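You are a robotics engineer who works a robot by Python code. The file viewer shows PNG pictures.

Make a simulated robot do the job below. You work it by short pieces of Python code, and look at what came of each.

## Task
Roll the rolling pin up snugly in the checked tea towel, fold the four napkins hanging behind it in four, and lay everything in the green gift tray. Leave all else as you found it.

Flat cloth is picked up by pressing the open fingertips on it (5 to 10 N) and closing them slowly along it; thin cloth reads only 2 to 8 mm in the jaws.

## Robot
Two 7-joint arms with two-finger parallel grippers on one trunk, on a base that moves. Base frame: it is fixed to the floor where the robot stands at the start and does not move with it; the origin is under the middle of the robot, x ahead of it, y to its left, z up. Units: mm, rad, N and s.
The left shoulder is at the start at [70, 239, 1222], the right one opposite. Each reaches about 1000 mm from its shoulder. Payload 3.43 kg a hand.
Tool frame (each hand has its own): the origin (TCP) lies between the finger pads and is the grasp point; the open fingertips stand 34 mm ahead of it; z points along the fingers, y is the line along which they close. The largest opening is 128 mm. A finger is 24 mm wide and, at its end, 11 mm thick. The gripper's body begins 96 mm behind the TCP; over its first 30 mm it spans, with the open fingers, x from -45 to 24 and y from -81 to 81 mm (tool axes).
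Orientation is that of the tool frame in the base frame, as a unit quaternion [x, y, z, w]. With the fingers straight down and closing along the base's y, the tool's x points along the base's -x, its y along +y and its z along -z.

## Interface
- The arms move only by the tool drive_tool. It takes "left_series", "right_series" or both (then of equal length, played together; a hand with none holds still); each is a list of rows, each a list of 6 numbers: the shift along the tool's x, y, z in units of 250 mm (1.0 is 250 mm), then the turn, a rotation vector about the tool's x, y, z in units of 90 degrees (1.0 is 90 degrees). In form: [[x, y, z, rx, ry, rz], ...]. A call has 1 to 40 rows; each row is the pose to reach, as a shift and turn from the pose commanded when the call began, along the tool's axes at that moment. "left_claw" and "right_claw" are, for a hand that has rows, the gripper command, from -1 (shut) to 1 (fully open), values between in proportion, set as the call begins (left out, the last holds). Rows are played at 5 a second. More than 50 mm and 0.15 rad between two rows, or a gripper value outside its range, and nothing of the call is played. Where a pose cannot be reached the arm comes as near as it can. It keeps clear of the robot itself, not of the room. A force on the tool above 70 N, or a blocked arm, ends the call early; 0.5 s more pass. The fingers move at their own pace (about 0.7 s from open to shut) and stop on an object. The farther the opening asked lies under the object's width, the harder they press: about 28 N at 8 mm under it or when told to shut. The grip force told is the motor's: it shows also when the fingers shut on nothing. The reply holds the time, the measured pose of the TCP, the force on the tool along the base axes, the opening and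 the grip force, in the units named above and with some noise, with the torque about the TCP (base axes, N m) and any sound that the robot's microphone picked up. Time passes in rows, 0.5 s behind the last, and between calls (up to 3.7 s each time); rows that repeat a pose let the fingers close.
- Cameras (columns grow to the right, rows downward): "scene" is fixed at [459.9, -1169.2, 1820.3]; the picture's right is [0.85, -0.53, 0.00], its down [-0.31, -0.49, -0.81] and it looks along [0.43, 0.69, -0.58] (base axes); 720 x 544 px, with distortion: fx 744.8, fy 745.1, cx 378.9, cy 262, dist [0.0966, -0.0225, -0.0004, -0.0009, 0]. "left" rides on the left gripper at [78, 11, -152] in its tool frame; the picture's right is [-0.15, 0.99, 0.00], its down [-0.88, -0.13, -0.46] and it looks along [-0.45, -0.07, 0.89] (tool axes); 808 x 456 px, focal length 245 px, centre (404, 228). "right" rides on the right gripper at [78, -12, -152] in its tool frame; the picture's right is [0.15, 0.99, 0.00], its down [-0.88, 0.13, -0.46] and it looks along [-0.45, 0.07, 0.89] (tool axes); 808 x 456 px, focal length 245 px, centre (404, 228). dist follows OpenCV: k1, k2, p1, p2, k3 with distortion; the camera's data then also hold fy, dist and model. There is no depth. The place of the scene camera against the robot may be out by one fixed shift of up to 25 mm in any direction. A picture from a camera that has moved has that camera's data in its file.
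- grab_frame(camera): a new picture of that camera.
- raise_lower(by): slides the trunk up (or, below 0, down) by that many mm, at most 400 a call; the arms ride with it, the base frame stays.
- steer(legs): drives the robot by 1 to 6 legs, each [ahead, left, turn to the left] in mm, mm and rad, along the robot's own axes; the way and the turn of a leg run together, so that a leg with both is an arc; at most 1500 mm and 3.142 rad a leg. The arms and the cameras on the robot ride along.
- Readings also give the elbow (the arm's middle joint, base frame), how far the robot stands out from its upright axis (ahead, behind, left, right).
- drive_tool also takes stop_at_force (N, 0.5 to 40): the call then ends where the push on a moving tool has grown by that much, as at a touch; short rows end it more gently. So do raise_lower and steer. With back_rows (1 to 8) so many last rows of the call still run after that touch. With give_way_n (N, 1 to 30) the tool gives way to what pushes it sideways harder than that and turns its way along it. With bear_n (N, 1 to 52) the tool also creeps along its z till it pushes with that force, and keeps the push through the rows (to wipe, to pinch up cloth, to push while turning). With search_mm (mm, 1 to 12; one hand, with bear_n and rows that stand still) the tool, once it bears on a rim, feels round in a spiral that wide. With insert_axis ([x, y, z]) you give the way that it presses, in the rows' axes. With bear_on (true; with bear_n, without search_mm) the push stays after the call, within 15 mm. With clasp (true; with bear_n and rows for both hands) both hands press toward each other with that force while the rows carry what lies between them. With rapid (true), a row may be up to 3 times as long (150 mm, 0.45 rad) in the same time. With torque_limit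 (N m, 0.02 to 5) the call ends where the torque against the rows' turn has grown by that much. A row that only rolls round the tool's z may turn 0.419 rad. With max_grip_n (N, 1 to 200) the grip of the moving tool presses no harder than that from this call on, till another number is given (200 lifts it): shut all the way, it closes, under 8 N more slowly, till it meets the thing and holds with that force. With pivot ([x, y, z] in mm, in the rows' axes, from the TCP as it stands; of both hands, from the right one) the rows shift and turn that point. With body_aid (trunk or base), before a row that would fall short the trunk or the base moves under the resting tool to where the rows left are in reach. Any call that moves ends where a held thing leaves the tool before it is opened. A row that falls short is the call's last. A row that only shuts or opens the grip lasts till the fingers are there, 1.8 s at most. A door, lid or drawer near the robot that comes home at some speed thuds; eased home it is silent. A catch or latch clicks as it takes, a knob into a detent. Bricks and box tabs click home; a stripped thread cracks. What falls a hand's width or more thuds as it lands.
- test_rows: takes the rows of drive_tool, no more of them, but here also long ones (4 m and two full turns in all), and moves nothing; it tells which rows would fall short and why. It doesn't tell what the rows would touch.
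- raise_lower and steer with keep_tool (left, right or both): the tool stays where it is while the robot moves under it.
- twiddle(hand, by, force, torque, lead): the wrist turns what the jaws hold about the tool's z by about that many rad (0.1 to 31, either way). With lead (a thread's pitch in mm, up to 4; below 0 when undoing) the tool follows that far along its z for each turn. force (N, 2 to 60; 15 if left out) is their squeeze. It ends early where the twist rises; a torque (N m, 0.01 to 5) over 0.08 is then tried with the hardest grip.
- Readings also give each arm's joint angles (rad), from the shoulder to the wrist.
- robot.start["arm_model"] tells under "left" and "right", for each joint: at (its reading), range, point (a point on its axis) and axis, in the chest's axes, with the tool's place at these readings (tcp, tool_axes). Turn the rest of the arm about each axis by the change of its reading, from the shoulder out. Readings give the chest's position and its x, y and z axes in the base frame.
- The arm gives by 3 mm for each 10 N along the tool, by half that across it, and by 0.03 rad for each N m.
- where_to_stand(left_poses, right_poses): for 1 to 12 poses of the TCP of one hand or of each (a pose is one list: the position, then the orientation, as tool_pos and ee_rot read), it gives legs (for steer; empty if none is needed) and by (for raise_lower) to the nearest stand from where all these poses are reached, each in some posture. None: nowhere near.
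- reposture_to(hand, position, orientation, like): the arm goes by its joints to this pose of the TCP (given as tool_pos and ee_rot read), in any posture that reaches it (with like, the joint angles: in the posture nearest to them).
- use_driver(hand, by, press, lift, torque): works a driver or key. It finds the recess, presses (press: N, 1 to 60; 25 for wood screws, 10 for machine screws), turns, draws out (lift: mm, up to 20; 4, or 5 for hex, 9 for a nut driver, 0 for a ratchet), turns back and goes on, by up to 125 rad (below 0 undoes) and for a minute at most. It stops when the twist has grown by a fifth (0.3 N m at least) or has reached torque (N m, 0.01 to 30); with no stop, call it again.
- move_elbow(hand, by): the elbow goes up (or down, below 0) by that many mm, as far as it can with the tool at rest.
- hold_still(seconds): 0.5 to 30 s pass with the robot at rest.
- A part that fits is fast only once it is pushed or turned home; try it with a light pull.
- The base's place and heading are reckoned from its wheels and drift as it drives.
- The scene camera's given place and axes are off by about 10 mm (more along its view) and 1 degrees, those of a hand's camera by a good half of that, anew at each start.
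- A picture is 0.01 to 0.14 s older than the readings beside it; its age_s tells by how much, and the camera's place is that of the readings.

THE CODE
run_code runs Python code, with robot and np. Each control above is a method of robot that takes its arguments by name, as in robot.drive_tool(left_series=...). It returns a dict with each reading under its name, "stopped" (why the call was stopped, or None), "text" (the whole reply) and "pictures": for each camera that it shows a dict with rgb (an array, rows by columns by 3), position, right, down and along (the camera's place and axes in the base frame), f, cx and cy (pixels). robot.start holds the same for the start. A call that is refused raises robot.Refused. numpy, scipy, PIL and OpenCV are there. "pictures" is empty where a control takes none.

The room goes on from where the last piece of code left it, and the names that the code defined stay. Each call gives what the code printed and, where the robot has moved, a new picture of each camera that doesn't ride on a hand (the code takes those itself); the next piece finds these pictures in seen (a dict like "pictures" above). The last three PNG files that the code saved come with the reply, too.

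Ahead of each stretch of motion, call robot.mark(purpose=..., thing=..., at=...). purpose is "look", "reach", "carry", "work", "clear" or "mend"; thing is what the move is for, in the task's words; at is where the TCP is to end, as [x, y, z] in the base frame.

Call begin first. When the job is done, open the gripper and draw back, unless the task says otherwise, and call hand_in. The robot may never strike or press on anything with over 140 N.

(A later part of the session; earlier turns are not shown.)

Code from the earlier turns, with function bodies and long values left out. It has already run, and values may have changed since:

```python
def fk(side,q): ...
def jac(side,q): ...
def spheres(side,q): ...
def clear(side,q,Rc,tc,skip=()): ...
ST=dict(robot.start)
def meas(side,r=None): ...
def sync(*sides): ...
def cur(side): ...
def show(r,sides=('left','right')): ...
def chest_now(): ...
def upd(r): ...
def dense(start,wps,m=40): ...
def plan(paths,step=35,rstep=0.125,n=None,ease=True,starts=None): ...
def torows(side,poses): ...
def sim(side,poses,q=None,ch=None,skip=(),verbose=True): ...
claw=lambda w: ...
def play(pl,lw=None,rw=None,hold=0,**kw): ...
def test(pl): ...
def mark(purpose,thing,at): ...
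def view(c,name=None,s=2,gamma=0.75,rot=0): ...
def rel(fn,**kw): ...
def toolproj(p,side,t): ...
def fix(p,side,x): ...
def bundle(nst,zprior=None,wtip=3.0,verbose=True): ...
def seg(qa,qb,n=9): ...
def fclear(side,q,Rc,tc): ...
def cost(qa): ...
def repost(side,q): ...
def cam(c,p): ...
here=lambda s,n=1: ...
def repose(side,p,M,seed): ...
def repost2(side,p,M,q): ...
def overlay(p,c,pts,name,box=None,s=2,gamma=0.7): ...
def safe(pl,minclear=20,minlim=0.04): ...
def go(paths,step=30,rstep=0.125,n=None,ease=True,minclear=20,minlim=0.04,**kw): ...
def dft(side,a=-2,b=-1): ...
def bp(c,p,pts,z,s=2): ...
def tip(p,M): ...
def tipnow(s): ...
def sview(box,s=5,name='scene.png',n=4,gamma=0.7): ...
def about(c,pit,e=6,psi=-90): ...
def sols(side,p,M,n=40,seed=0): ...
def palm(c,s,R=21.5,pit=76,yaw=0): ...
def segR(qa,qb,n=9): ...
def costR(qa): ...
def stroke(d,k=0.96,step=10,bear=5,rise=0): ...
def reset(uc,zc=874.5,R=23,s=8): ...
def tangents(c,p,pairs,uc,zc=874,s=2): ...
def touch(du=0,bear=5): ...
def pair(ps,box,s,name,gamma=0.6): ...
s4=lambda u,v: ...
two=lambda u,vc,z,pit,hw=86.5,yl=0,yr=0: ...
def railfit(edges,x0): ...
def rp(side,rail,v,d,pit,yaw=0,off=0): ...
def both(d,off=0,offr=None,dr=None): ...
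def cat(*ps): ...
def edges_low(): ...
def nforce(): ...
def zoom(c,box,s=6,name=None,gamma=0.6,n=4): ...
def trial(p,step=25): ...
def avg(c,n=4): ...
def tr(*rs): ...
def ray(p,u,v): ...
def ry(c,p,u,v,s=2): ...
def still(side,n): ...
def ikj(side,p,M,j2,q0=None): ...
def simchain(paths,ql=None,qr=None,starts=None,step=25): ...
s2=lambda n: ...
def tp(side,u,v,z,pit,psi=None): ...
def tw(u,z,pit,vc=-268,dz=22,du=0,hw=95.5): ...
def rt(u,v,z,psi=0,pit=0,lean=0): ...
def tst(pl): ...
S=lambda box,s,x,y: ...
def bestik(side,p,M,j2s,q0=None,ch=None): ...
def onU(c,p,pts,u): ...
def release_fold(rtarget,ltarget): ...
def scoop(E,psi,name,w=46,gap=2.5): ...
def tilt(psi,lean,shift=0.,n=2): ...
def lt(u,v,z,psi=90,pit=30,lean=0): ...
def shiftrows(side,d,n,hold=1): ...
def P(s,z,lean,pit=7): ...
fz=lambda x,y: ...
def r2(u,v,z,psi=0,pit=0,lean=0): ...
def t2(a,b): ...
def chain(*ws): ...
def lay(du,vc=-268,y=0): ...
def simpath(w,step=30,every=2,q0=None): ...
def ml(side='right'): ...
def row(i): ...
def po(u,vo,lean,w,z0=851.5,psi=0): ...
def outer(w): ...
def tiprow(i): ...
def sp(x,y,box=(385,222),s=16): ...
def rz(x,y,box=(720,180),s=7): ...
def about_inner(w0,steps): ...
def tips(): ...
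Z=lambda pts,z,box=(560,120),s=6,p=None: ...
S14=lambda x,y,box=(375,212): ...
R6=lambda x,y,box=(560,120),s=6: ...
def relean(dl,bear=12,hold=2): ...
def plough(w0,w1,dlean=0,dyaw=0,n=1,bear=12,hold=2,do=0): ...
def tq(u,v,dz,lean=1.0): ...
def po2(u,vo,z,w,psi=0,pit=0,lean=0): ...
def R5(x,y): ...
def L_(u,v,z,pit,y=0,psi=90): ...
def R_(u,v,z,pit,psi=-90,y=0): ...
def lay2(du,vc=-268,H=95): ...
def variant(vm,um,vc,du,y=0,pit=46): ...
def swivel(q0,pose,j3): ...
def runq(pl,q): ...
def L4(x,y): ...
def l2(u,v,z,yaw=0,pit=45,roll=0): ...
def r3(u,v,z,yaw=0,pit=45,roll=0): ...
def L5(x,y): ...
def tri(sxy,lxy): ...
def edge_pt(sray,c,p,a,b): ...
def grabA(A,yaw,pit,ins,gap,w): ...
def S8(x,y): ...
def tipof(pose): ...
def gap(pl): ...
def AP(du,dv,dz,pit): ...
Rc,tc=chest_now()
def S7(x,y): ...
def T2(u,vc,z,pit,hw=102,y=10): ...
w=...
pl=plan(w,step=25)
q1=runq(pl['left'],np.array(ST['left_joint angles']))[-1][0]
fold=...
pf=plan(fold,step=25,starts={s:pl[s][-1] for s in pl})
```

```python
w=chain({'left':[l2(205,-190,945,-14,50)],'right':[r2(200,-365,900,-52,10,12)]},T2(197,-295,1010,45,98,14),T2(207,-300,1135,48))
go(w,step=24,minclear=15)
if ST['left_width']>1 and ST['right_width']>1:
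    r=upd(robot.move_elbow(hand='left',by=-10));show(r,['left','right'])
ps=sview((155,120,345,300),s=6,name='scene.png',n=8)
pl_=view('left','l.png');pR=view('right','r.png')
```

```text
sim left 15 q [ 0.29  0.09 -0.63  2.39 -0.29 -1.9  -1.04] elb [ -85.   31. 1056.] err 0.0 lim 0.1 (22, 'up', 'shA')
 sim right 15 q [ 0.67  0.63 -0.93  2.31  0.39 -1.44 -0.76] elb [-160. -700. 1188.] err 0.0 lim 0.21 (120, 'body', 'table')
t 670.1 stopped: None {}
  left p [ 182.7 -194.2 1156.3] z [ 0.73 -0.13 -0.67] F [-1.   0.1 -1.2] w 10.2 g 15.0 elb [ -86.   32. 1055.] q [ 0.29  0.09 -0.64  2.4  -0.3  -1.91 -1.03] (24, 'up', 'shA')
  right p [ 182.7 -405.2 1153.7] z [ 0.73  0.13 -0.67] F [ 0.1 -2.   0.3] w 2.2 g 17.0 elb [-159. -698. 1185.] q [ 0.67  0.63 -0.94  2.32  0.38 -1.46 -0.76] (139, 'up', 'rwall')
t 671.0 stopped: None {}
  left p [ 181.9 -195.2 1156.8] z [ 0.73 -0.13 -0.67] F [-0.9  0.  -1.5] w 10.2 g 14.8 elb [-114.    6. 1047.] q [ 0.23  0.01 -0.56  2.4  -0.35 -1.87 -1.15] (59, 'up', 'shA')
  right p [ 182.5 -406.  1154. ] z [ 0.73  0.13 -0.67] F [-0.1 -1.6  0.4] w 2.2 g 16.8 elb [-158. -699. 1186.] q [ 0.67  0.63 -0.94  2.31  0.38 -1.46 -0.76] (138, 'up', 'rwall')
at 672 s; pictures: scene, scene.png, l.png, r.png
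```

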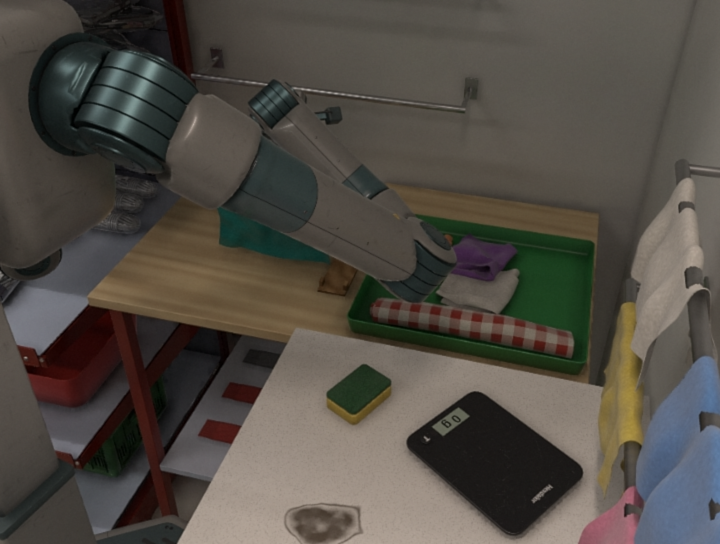

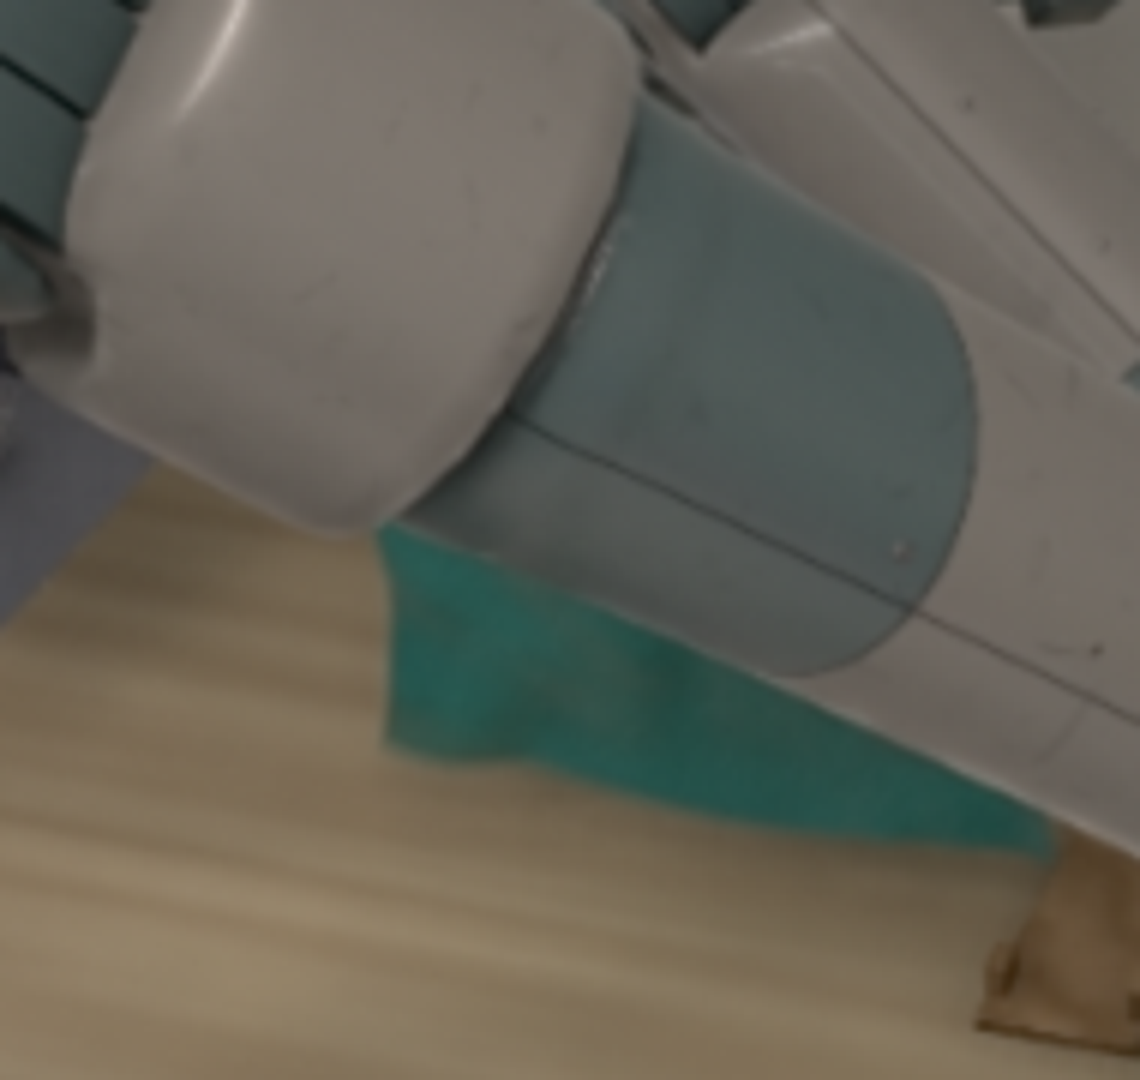

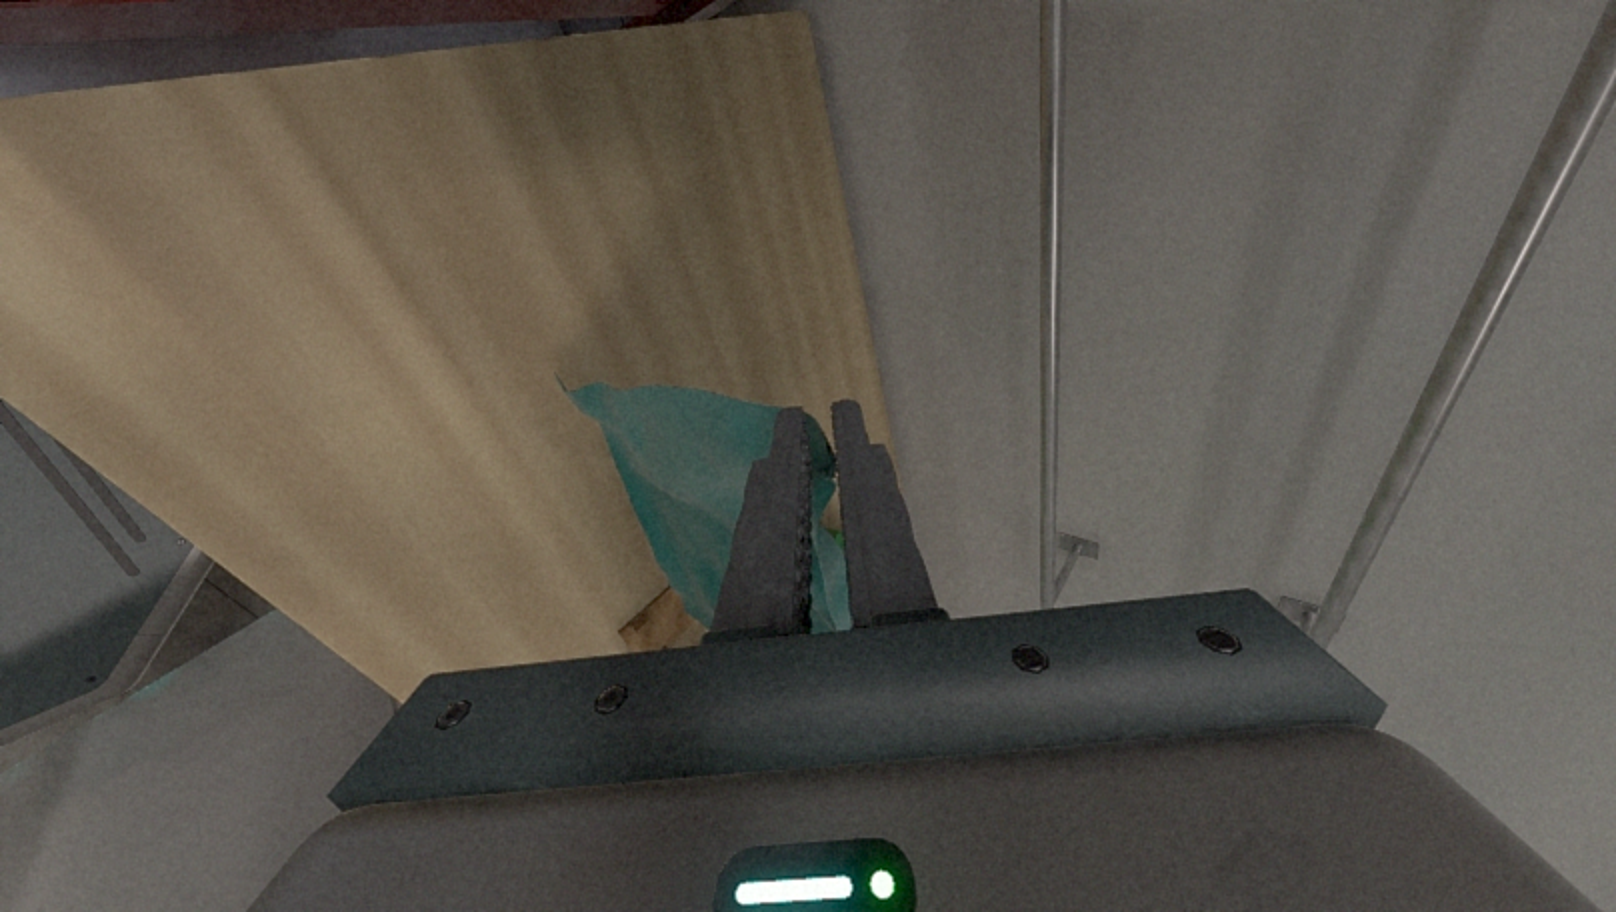

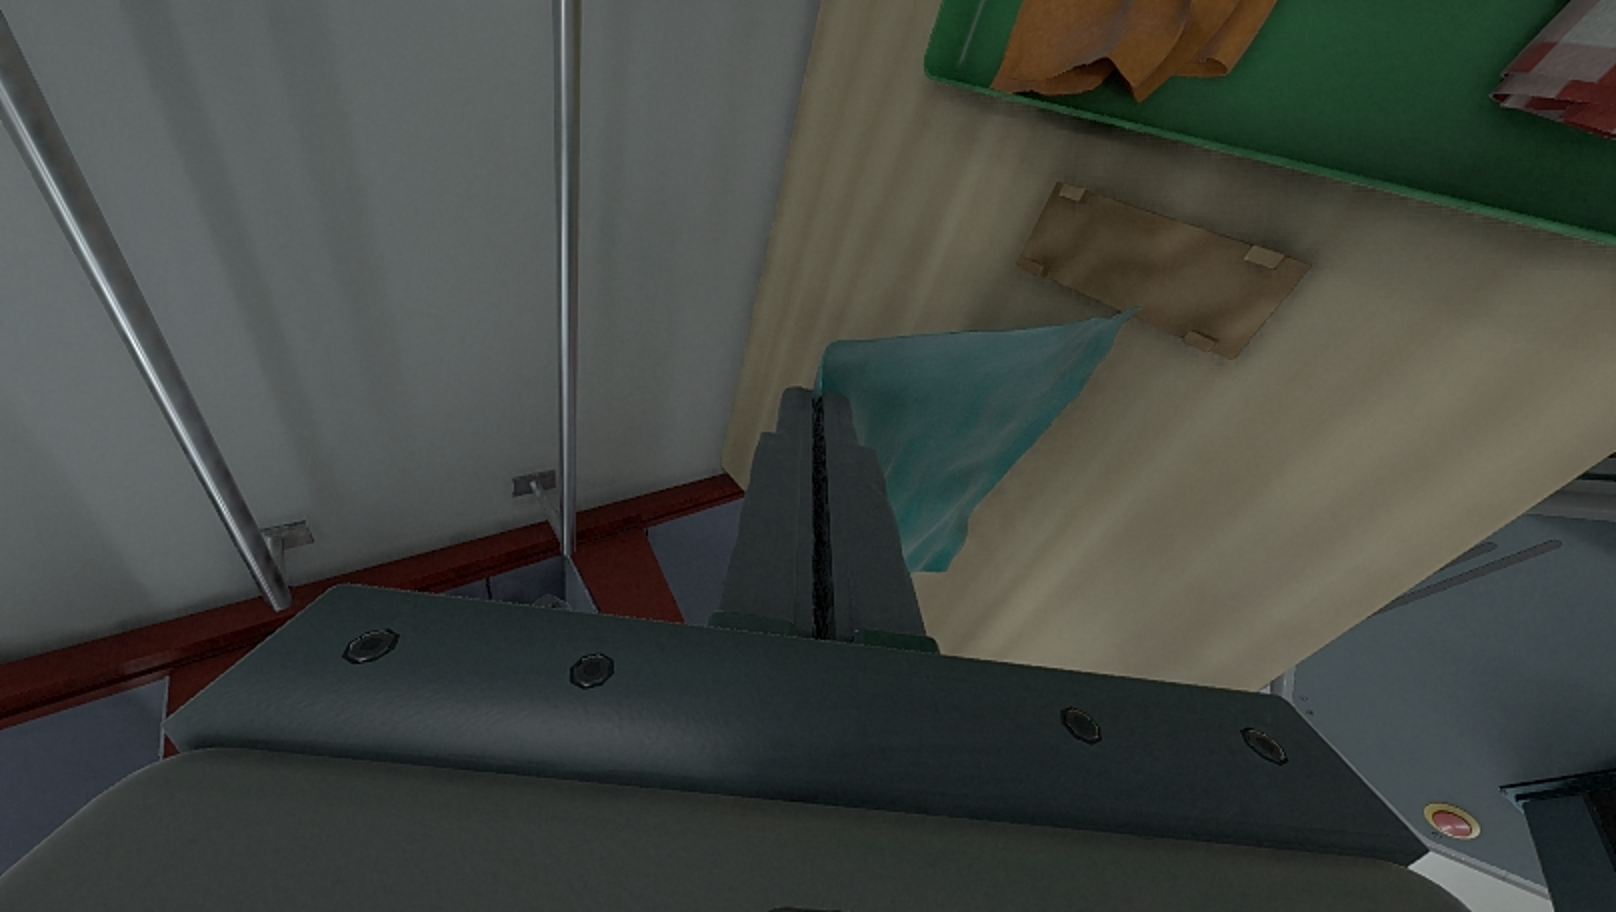

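```python
def S6(x,y): return sp(x,y,(155,120),6)
print('C',tr(ry('scene',ps,*S6(385,747),s=1),ry('left',pl_,556,373)),tr(ry('scene',ps,*S6(385,747),s=1),ry('right',pR,948,571)))
print('D',tr(ry('scene',ps,*S6(1050,860),s=1),ry('right',pR,1138,309)))
q1=np.array(ST['left_joint angles']);Rc,tc=chest_now()
for du,vc,y in [(0,-290,10),(-25,-290,10),(-25,-290,0),(-40,-290,5),(-25,-290,-6)]:
    fold=chain(T2(190+du,vc,1115,44,y=10),T2(250+du,vc,1050,45,y=y),T2(325+du,vc,985,45,y=y),T2(285+du,vc,940,45,y=y),T2(230+du,vc,895,45,y=y),T2(185+du,vc,868,45,y=10))
    pf=plan(fold,step=25);o=runq(pf['left'],q1)
    print(du,vc,y,min(c for _,c in o),o[-1][0].round(2),round(min(x[1] for x,_ in o),2),round(max(x[3] for x,_ in o),2),round(min(x[5] for x,_ in o),2))
```

```text
C (array([ 200.3, -195.5,  877.4]), [0.6, 0.6]) (array([ 199.9, -191.6,  880.7]), [4.9, 4.9])
D (array([ 189.1, -453.3,  884.2]), [0.8, 0.8])
0 -290 10 (11, 'fore', 'shA') [-0.11  0.1  -0.52  1.9  -0.42 -1.1  -0.91] 0.02 2.4 -1.89
-25 -290 10 (17, 'fore', 'shA') [-0.15  0.12 -0.56  1.94 -0.46 -1.11 -0.88] 0.01 2.45 -1.92
-25 -290 0 (45, 'fore', 'shA') [-0.12  0.17 -0.62  1.94 -0.45 -1.15 -0.8 ] 0.01 2.45 -1.92
-40 -290 5 (37, 'fore', 'shA') [-0.16  0.15 -0.61  1.96 -0.48 -1.14 -0.81] 0.01 2.48 -1.94
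-25 -290 -6 (59, 'fore', 'shA') [-0.1   0.19 -0.65  1.94 -0.45 -1.16 -0.77] -0.04 2.45 -1.92
at 672 s; pictures: none, as the robot has not moved
```

```python
def T3(u,vc,z,pit,yl=0,yr=10,hw=102): return {'left':[l2(u,vc+hw,z,yl,pit)],'right':[r3(u,vc-hw,z,yr,pit)]}
VC=-268
f1=chain(T3(172,VC-4,1120,45,-5),T3(185,VC,1098,45,-3),T3(240,VC,1046,45,0),T3(295,VC,990,45,0))
f2=chain(T3(288,VC,950,45,0),T3(258,VC,905,45,0),T3(222,VC,878,45,-3))
pl=simpath(chain(f1,f2),step=22);print(safe(pl,15))
```

```text
left 0 [ 174. -188. 1155.] [ 0.22  0.01 -0.56  2.41 -0.36 -1.88 -1.14] [-118.    6. 1047.] 0.0 (62, 'up', 'shA')
left 2 [ 152. -167. 1137.] [ 0.16  0.02 -0.57  2.44 -0.42 -1.92 -1.11] [-143.   13. 1040.] 0.0 (77, 'fore', 'shA')
left 4 [ 179. -165. 1105.] [ 0.14  0.04 -0.53  2.33 -0.41 -1.8  -1.05] [-149.   25. 1038.] 0.0 (70, 'fore', 'shA')
left 6 [ 210. -166. 1075.] [ 0.15  0.05 -0.5   2.21 -0.39 -1.69 -1.  ] [-144.   29. 1039.] 0.0 (59, 'fore', 'shA')
left 8 [ 241. -166. 1045.] [ 0.16  0.06 -0.47  2.09 -0.36 -1.58 -0.96] [-137.   35. 1040.] 0.0 (46, 'fore', 'shA')
left 10 [ 271. -166. 1014.] [ 0.18  0.08 -0.45  1.96 -0.33 -1.47 -0.94] [-126.   39. 1043.] 0.0 (33, 'fore', 'shA')
left 12 [ 263. -166.  972.] [ 0.13  0.08 -0.46  1.89 -0.36 -1.36 -0.89] [-146.   47. 1038.] 0.0 (42, 'fore', 'shA')
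left 14 [ 239. -166.  936.] [ 0.06  0.09 -0.48  1.86 -0.41 -1.28 -0.83] [-175.   54. 1033.] 0.0 (56, 'fore', 'shA')
left 16 [ 207. -165.  908.] [-0.01  0.11 -0.51  1.87 -0.43 -1.21 -0.81] [-204.   71. 1031.] 0.0 (67, 'body', 'table')
left 17 [ 198. -165.  902.] [-0.03  0.12 -0.52  1.87 -0.43 -1.19 -0.8 ] [-212.   76. 1031.] 0.0 (60, 'body', 'table')
right 17 [ 198. -374.  902.] [ 0.41  0.48 -1.07  1.76  0.05 -0.93 -0.77] [-214. -630. 1105.] 0.0 (60, 'body', 'table')
 sim left 18 q [-0.03  0.12 -0.52  1.87 -0.43 -1.19 -0.8 ] elb [-212.   76. 1031.] err 0.0 lim 0.07 (33, 'fore', 'shA')
 sim right 18 q [ 0.41  0.48 -1.07  1.76  0.05 -0.93 -0.77] elb [-214. -630. 1105.] err 0.0 lim 0.16 (60, 'body', 'table')
True
at 672 s; pictures: scene
```

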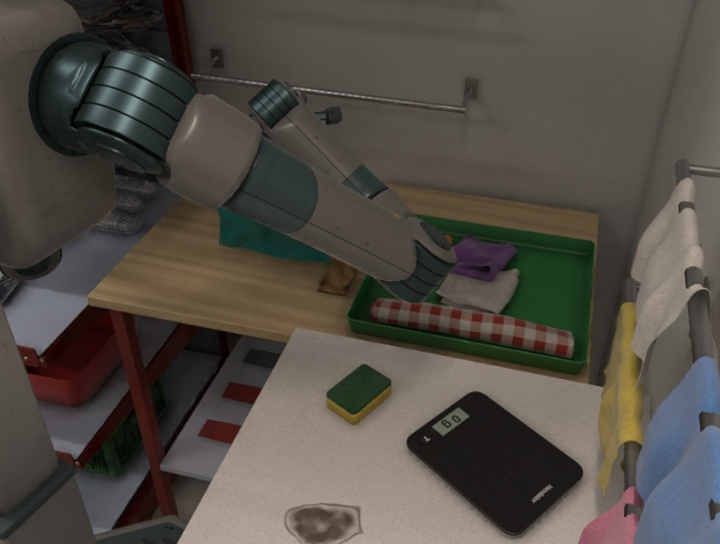

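```python
mark('work','teal napkin',T3(200,VC,868,45)['right'][0][0])
go(f1,step=16,minclear=15)
ps=sview((155,160,345,310),s=7,name='scene.png',n=8)
pl_=view('left','l.png');pR=view('right','r.png')
```

```text
sim left 16 q [ 0.18  0.08 -0.45  1.96 -0.33 -1.47 -0.94] elb [-126.   39. 1043.] err 0.0 lim 0.06 (33, 'fore', 'shA')
 sim right 16 q [ 0.63  0.45 -1.04  1.81  0.28 -1.12 -0.84] elb [-137. -635. 1148.] err 0.0 lim 0.15 (140, 'up', 'rwall')
t 676.2 stopped: None {}
  left p [ 272.2 -167.1 1012.9] z [ 0.71  0.   -0.71] F [-2.   0.2 -0.9] w 10.2 g 15.4 elb [-150.    9. 1038.] q [ 0.14 -0.01 -0.36  1.97 -0.38 -1.43 -1.04] (61, 'fore', 'shA')
  right p [ 271.9 -374.  1009.3] z [ 0.69  0.12 -0.71] F [-0.1 -1.8  1.4] w 2.2 g 17.2 elb [-137. -636. 1147.] q [ 0.63  0.46 -1.05  1.82  0.26 -1.13 -0.83] (171, 'body', 'table')
at 677 s; pictures: scene, scene.png, l.png, r.png
```

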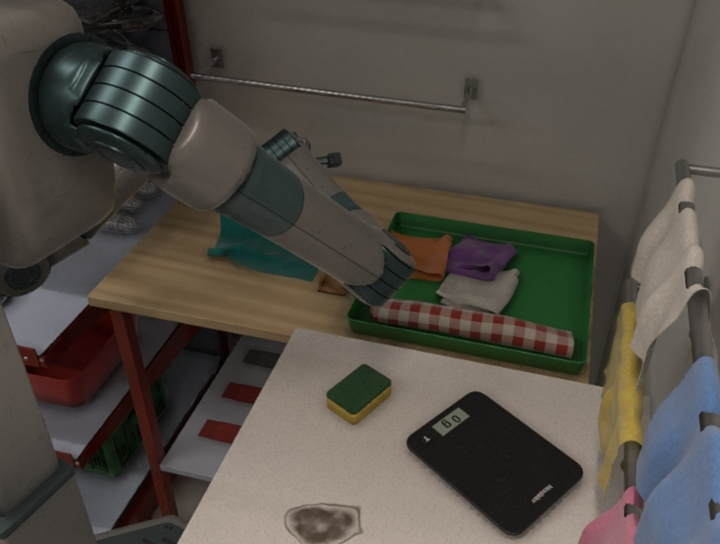

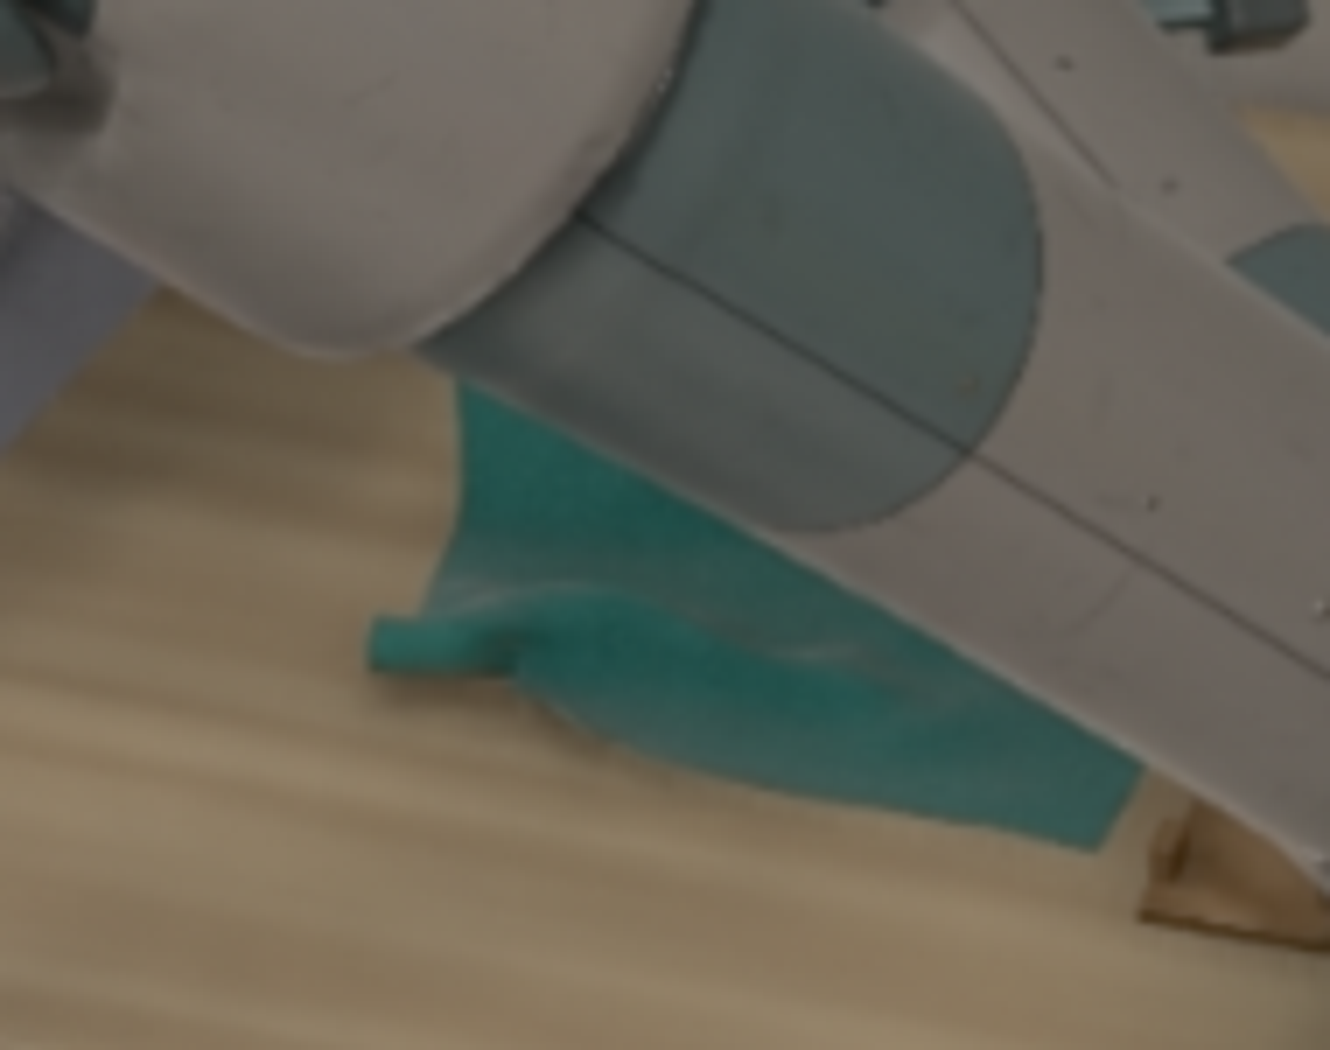

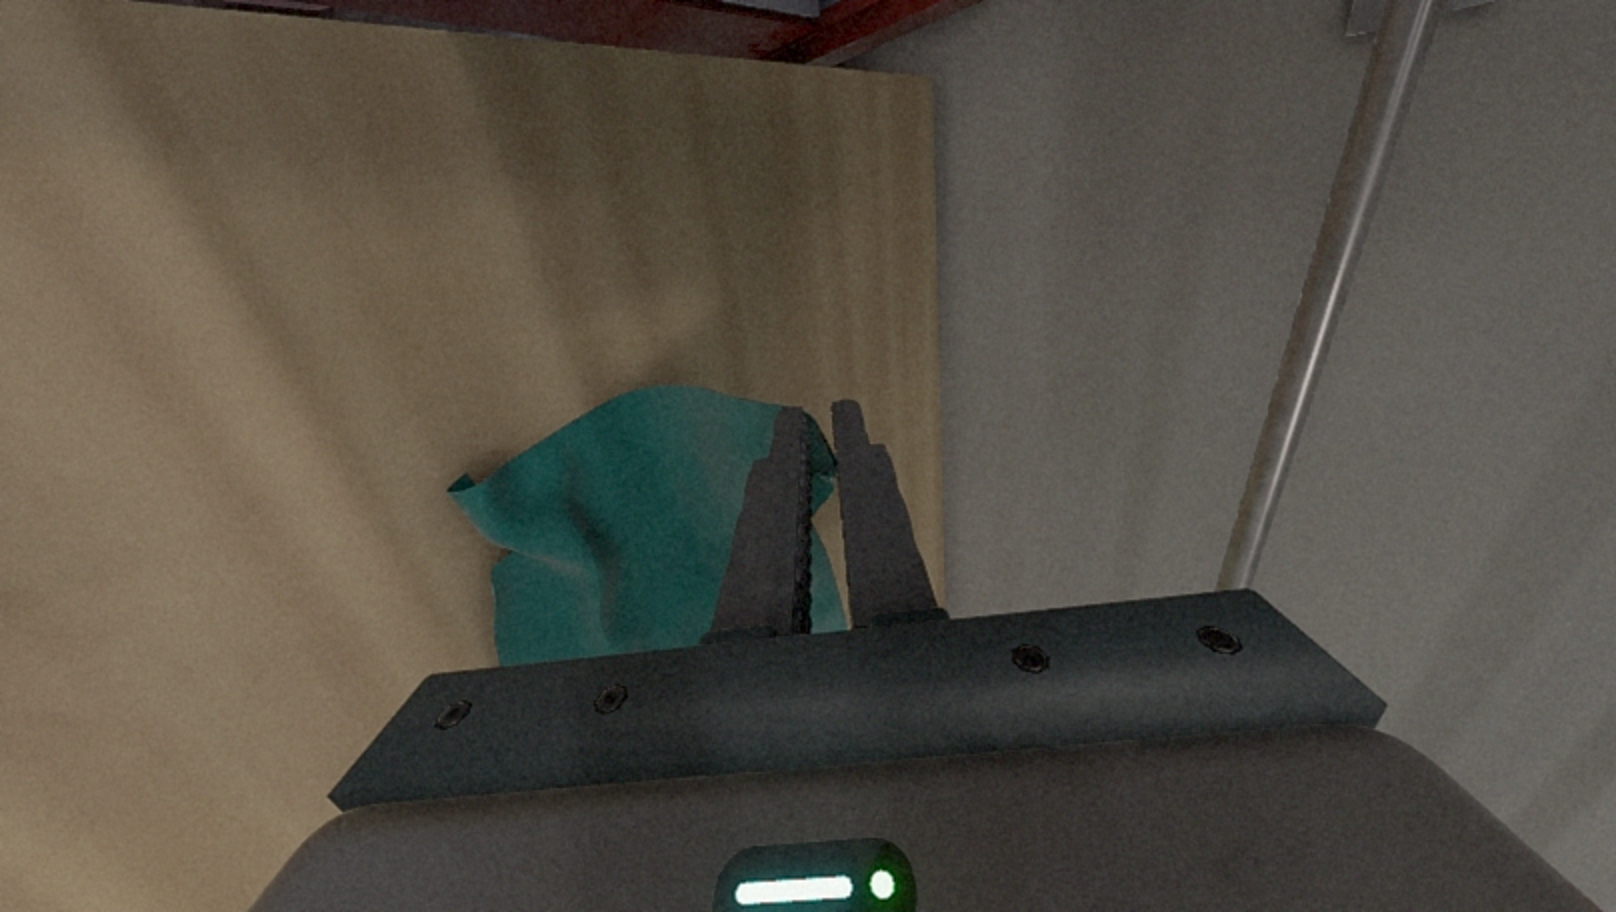

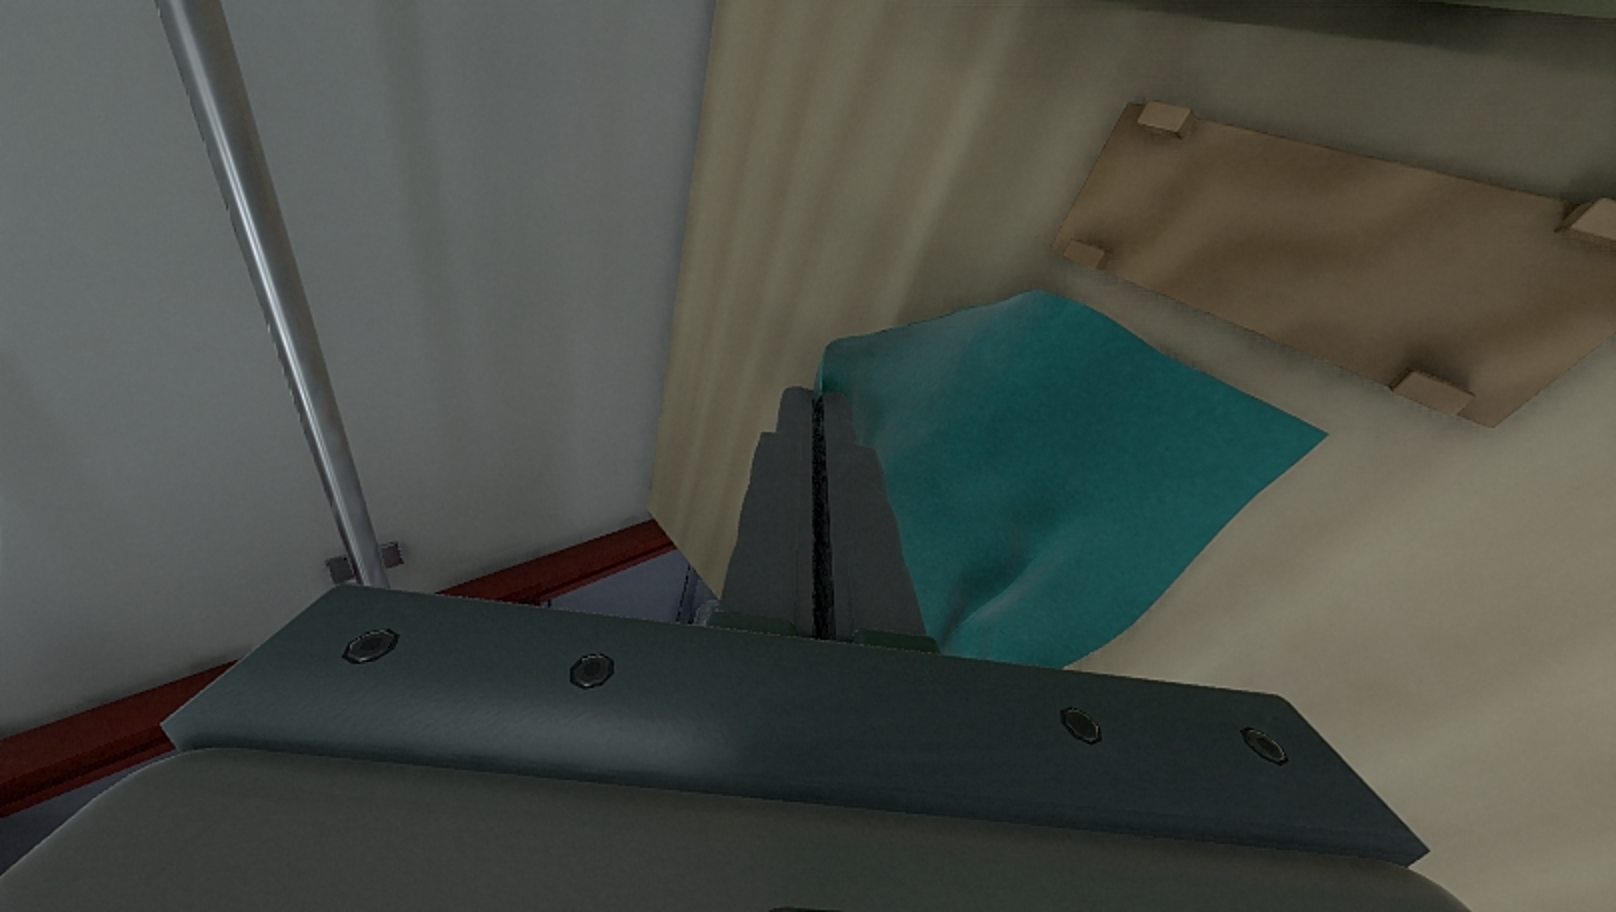

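```python
pz=zoom('left',(400,360,760,680),s=7,name='lz.png',gamma=0.7)
def S7(x,y): return sp(x,y,(155,160),7)
print('apex',tr(ry('scene',ps,*S7(372,622),s=1),ry('left',pl_,448,490)),'foot',tr(ry('scene',ps,*S7(370,670),s=1),ry('left',pl_,468,474)))
print('D',bp('right',pR,[(1328,434),(1120,632),(1040,290),(1170,357)],851),bp('scene',ps,[S7(1098,852),S7(620,742),S7(515,680),S7(800,797)],851,s=1))
```

```text
apex (array([ 180.5, -174.5,  873.1]), [3.1, 3.1]) foot (array([ 187.7, -173.1,  852.7]), [2.5, 2.5])
D [[ 160.7 -421.7  851. ]
 [ 161.  -294.1  851. ]
 [ 287.2 -426.1  851. ]
 [ 220.9 -423.1  851. ]] [[ 159.1 -422.5  851. ]
 [ 172.6 -261.3  851. ]
 [ 194.4 -216.5  851. ]
 [ 161.  -325.5  851. ]]
at 677 s; pictures: lz.png
```

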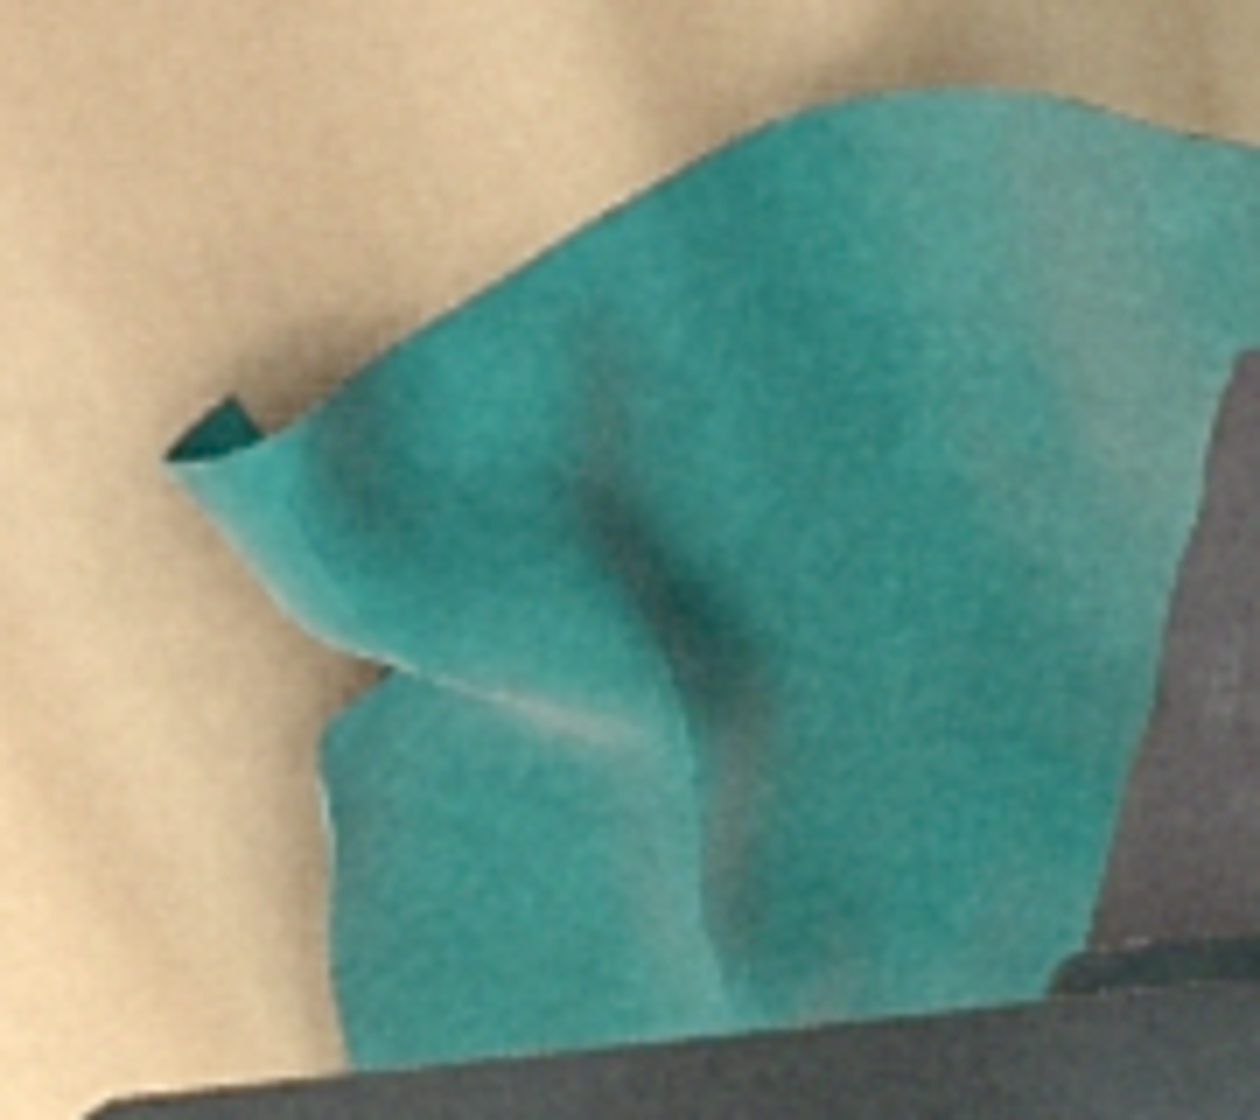

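```python
go(T3(348,VC,992,46,2),step=14,minclear=15)
pz=zoom('left',(400,360,860,680),s=6,name='lz.png',gamma=0.7)
ps=sview((155,160,345,310),s=7,name='scene.png',n=8)
```

```text
sim left 5 q [ 0.24 -0.02 -0.33  1.82 -0.37 -1.38 -1.02] elb [-108.   -3. 1050.] err 0.0 lim 0.38 (46, 'fore', 'shA')
 sim right 5 q [ 0.7   0.4  -1.04  1.65  0.32 -1.04 -0.89] elb [-104. -618. 1159.] err 0.0 lim 0.72 (172, 'body', 'table')
t 678.7 stopped: None {}
  left p [ 324.3 -167.4 1014. ] z [ 0.72  0.02 -0.69] F [-1.3  0.5 -1.4] w 10.2 g 14.7 elb [-111.    0. 1048.] q [ 0.23 -0.02 -0.33  1.84 -0.37 -1.37 -1.02] (46, 'fore', 'shA')
  right p [ 324.3 -374.6 1010.8] z [ 0.7   0.12 -0.7 ] F [-0.4 -1.8  0.4] w 2.2 g 16.9 elb [-104. -618. 1158.] q [ 0.7   0.4  -1.04  1.66  0.31 -1.05 -0.88] (172, 'body', 'table')
at 679 s; pictures: scene, lz.png, scene.png
```

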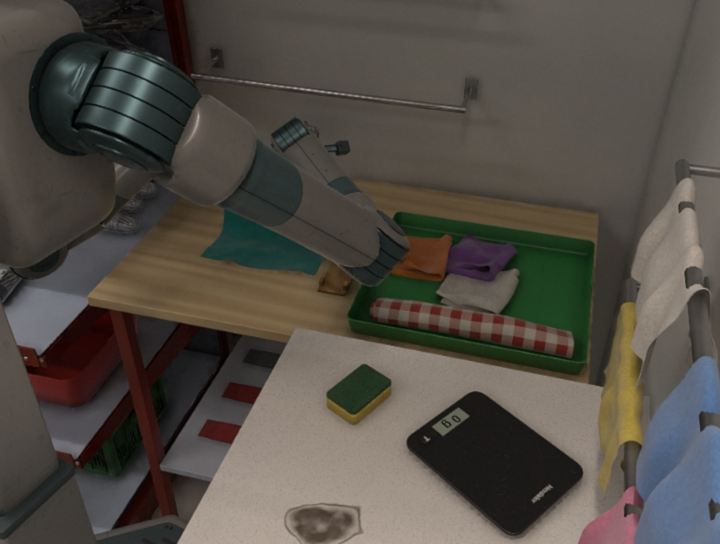

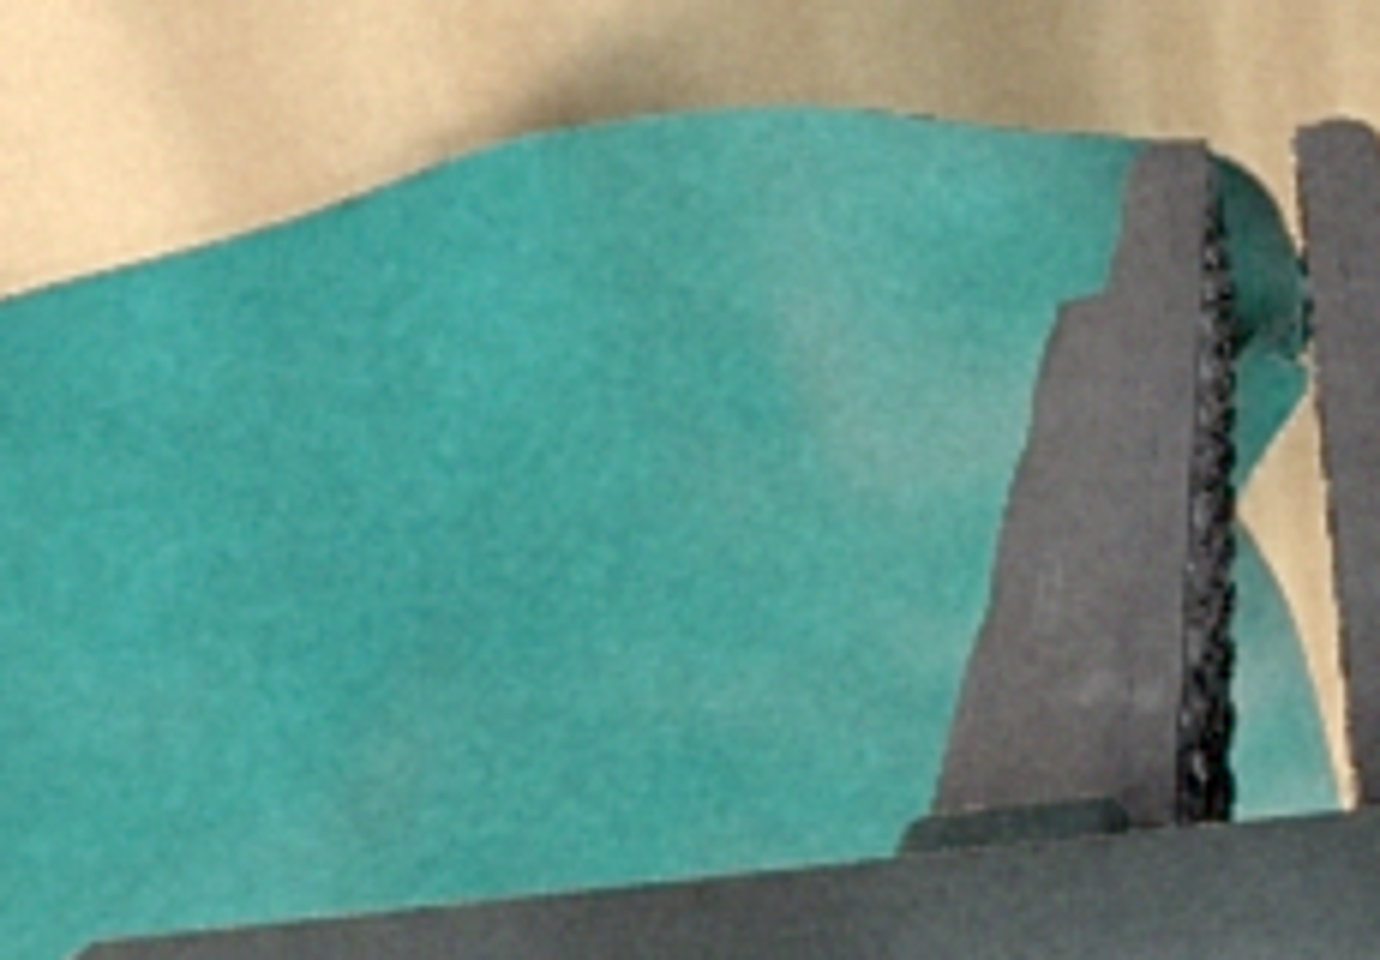

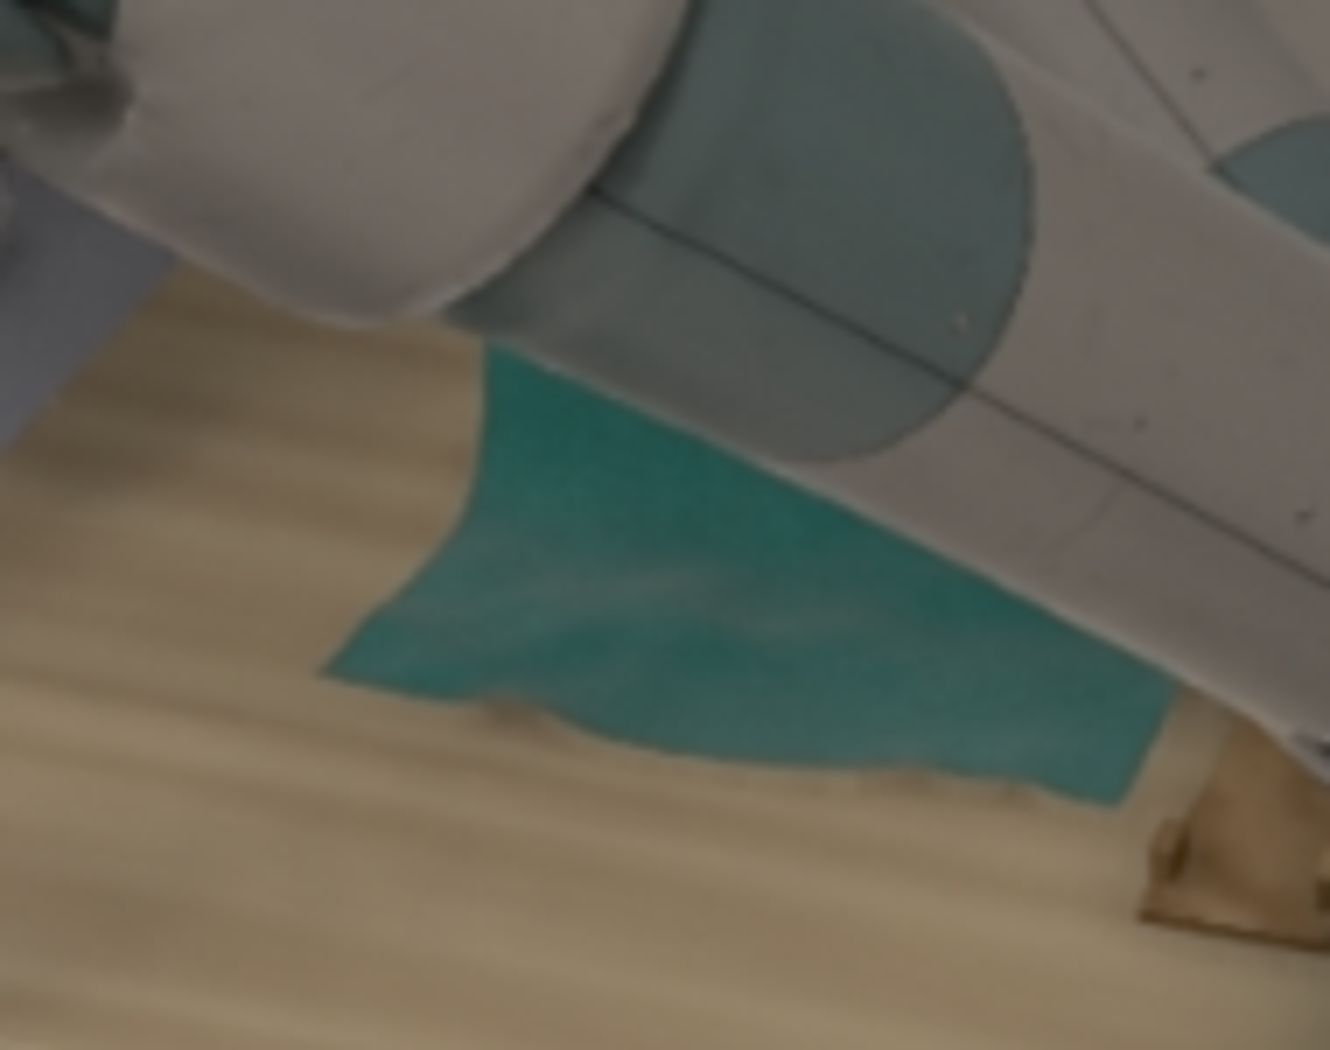

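```python
CD=bp('scene',ps,[S7(318,674),S7(1118,806),S7(700,760),S7(420,585)],851,s=1);print(CD)
uC,uD=CD[0][0],CD[1][0]
def T4(du,z,pit=45,yl=-3,yr=10,dv=0): return {'left':[l2(uC+du,-172+dv,z,yl,pit)],'right':[r3(uD+du,-378+dv,z,yr,pit)]}
f2=chain(T4(150,960,yl=0),T4(105,922),T4(70,897),T4(45,885))
go(f2,step=14,minclear=15)
ps=sview((155,190,345,310),s=7,name='scene.png',n=8)
pl_=view('left','l.png');pR=view('right','r.png')
```

```text
[[ 180.9 -156.   851. ]
 [ 182.5 -420.8  851. ]
 [ 170.5 -288.7  851. ]
 [ 234.6 -165.5  851. ]]
 sim left 13 q [-0.06  0.02 -0.42  1.87 -0.46 -1.16 -0.93] elb [-232.   40. 1028.] err 0.0 lim 0.39 (47, 'fore', 'shA')
 sim right 13 q [ 0.42  0.5  -1.06  1.77  0.08 -0.94 -0.78] elb [-211. -636. 1109.] err 0.0 lim 0.74 (67, 'body', 'table')
t 681.8 stopped: None {}
  left p [ 202.7 -172.1  907.4] z [ 0.71 -0.04 -0.71] F [-1.3 -0.2 -0.7] w 10.2 g 14.9 elb [-234.   39. 1028.] q [-0.07  0.02 -0.42  1.88 -0.46 -1.15 -0.93] (67, 'body', 'table')
  right p [ 203.6 -382.8  904.9] z [ 0.69  0.12 -0.71] F [ 0.4 -2.2  1.3] w 2.2 g 16.3 elb [-213. -636. 1108.] q [ 0.42  0.5  -1.07  1.77  0.07 -0.94 -0.78] (67, 'body', 'table')
at 682 s; pictures: scene, scene.png, l.png, r.png
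```

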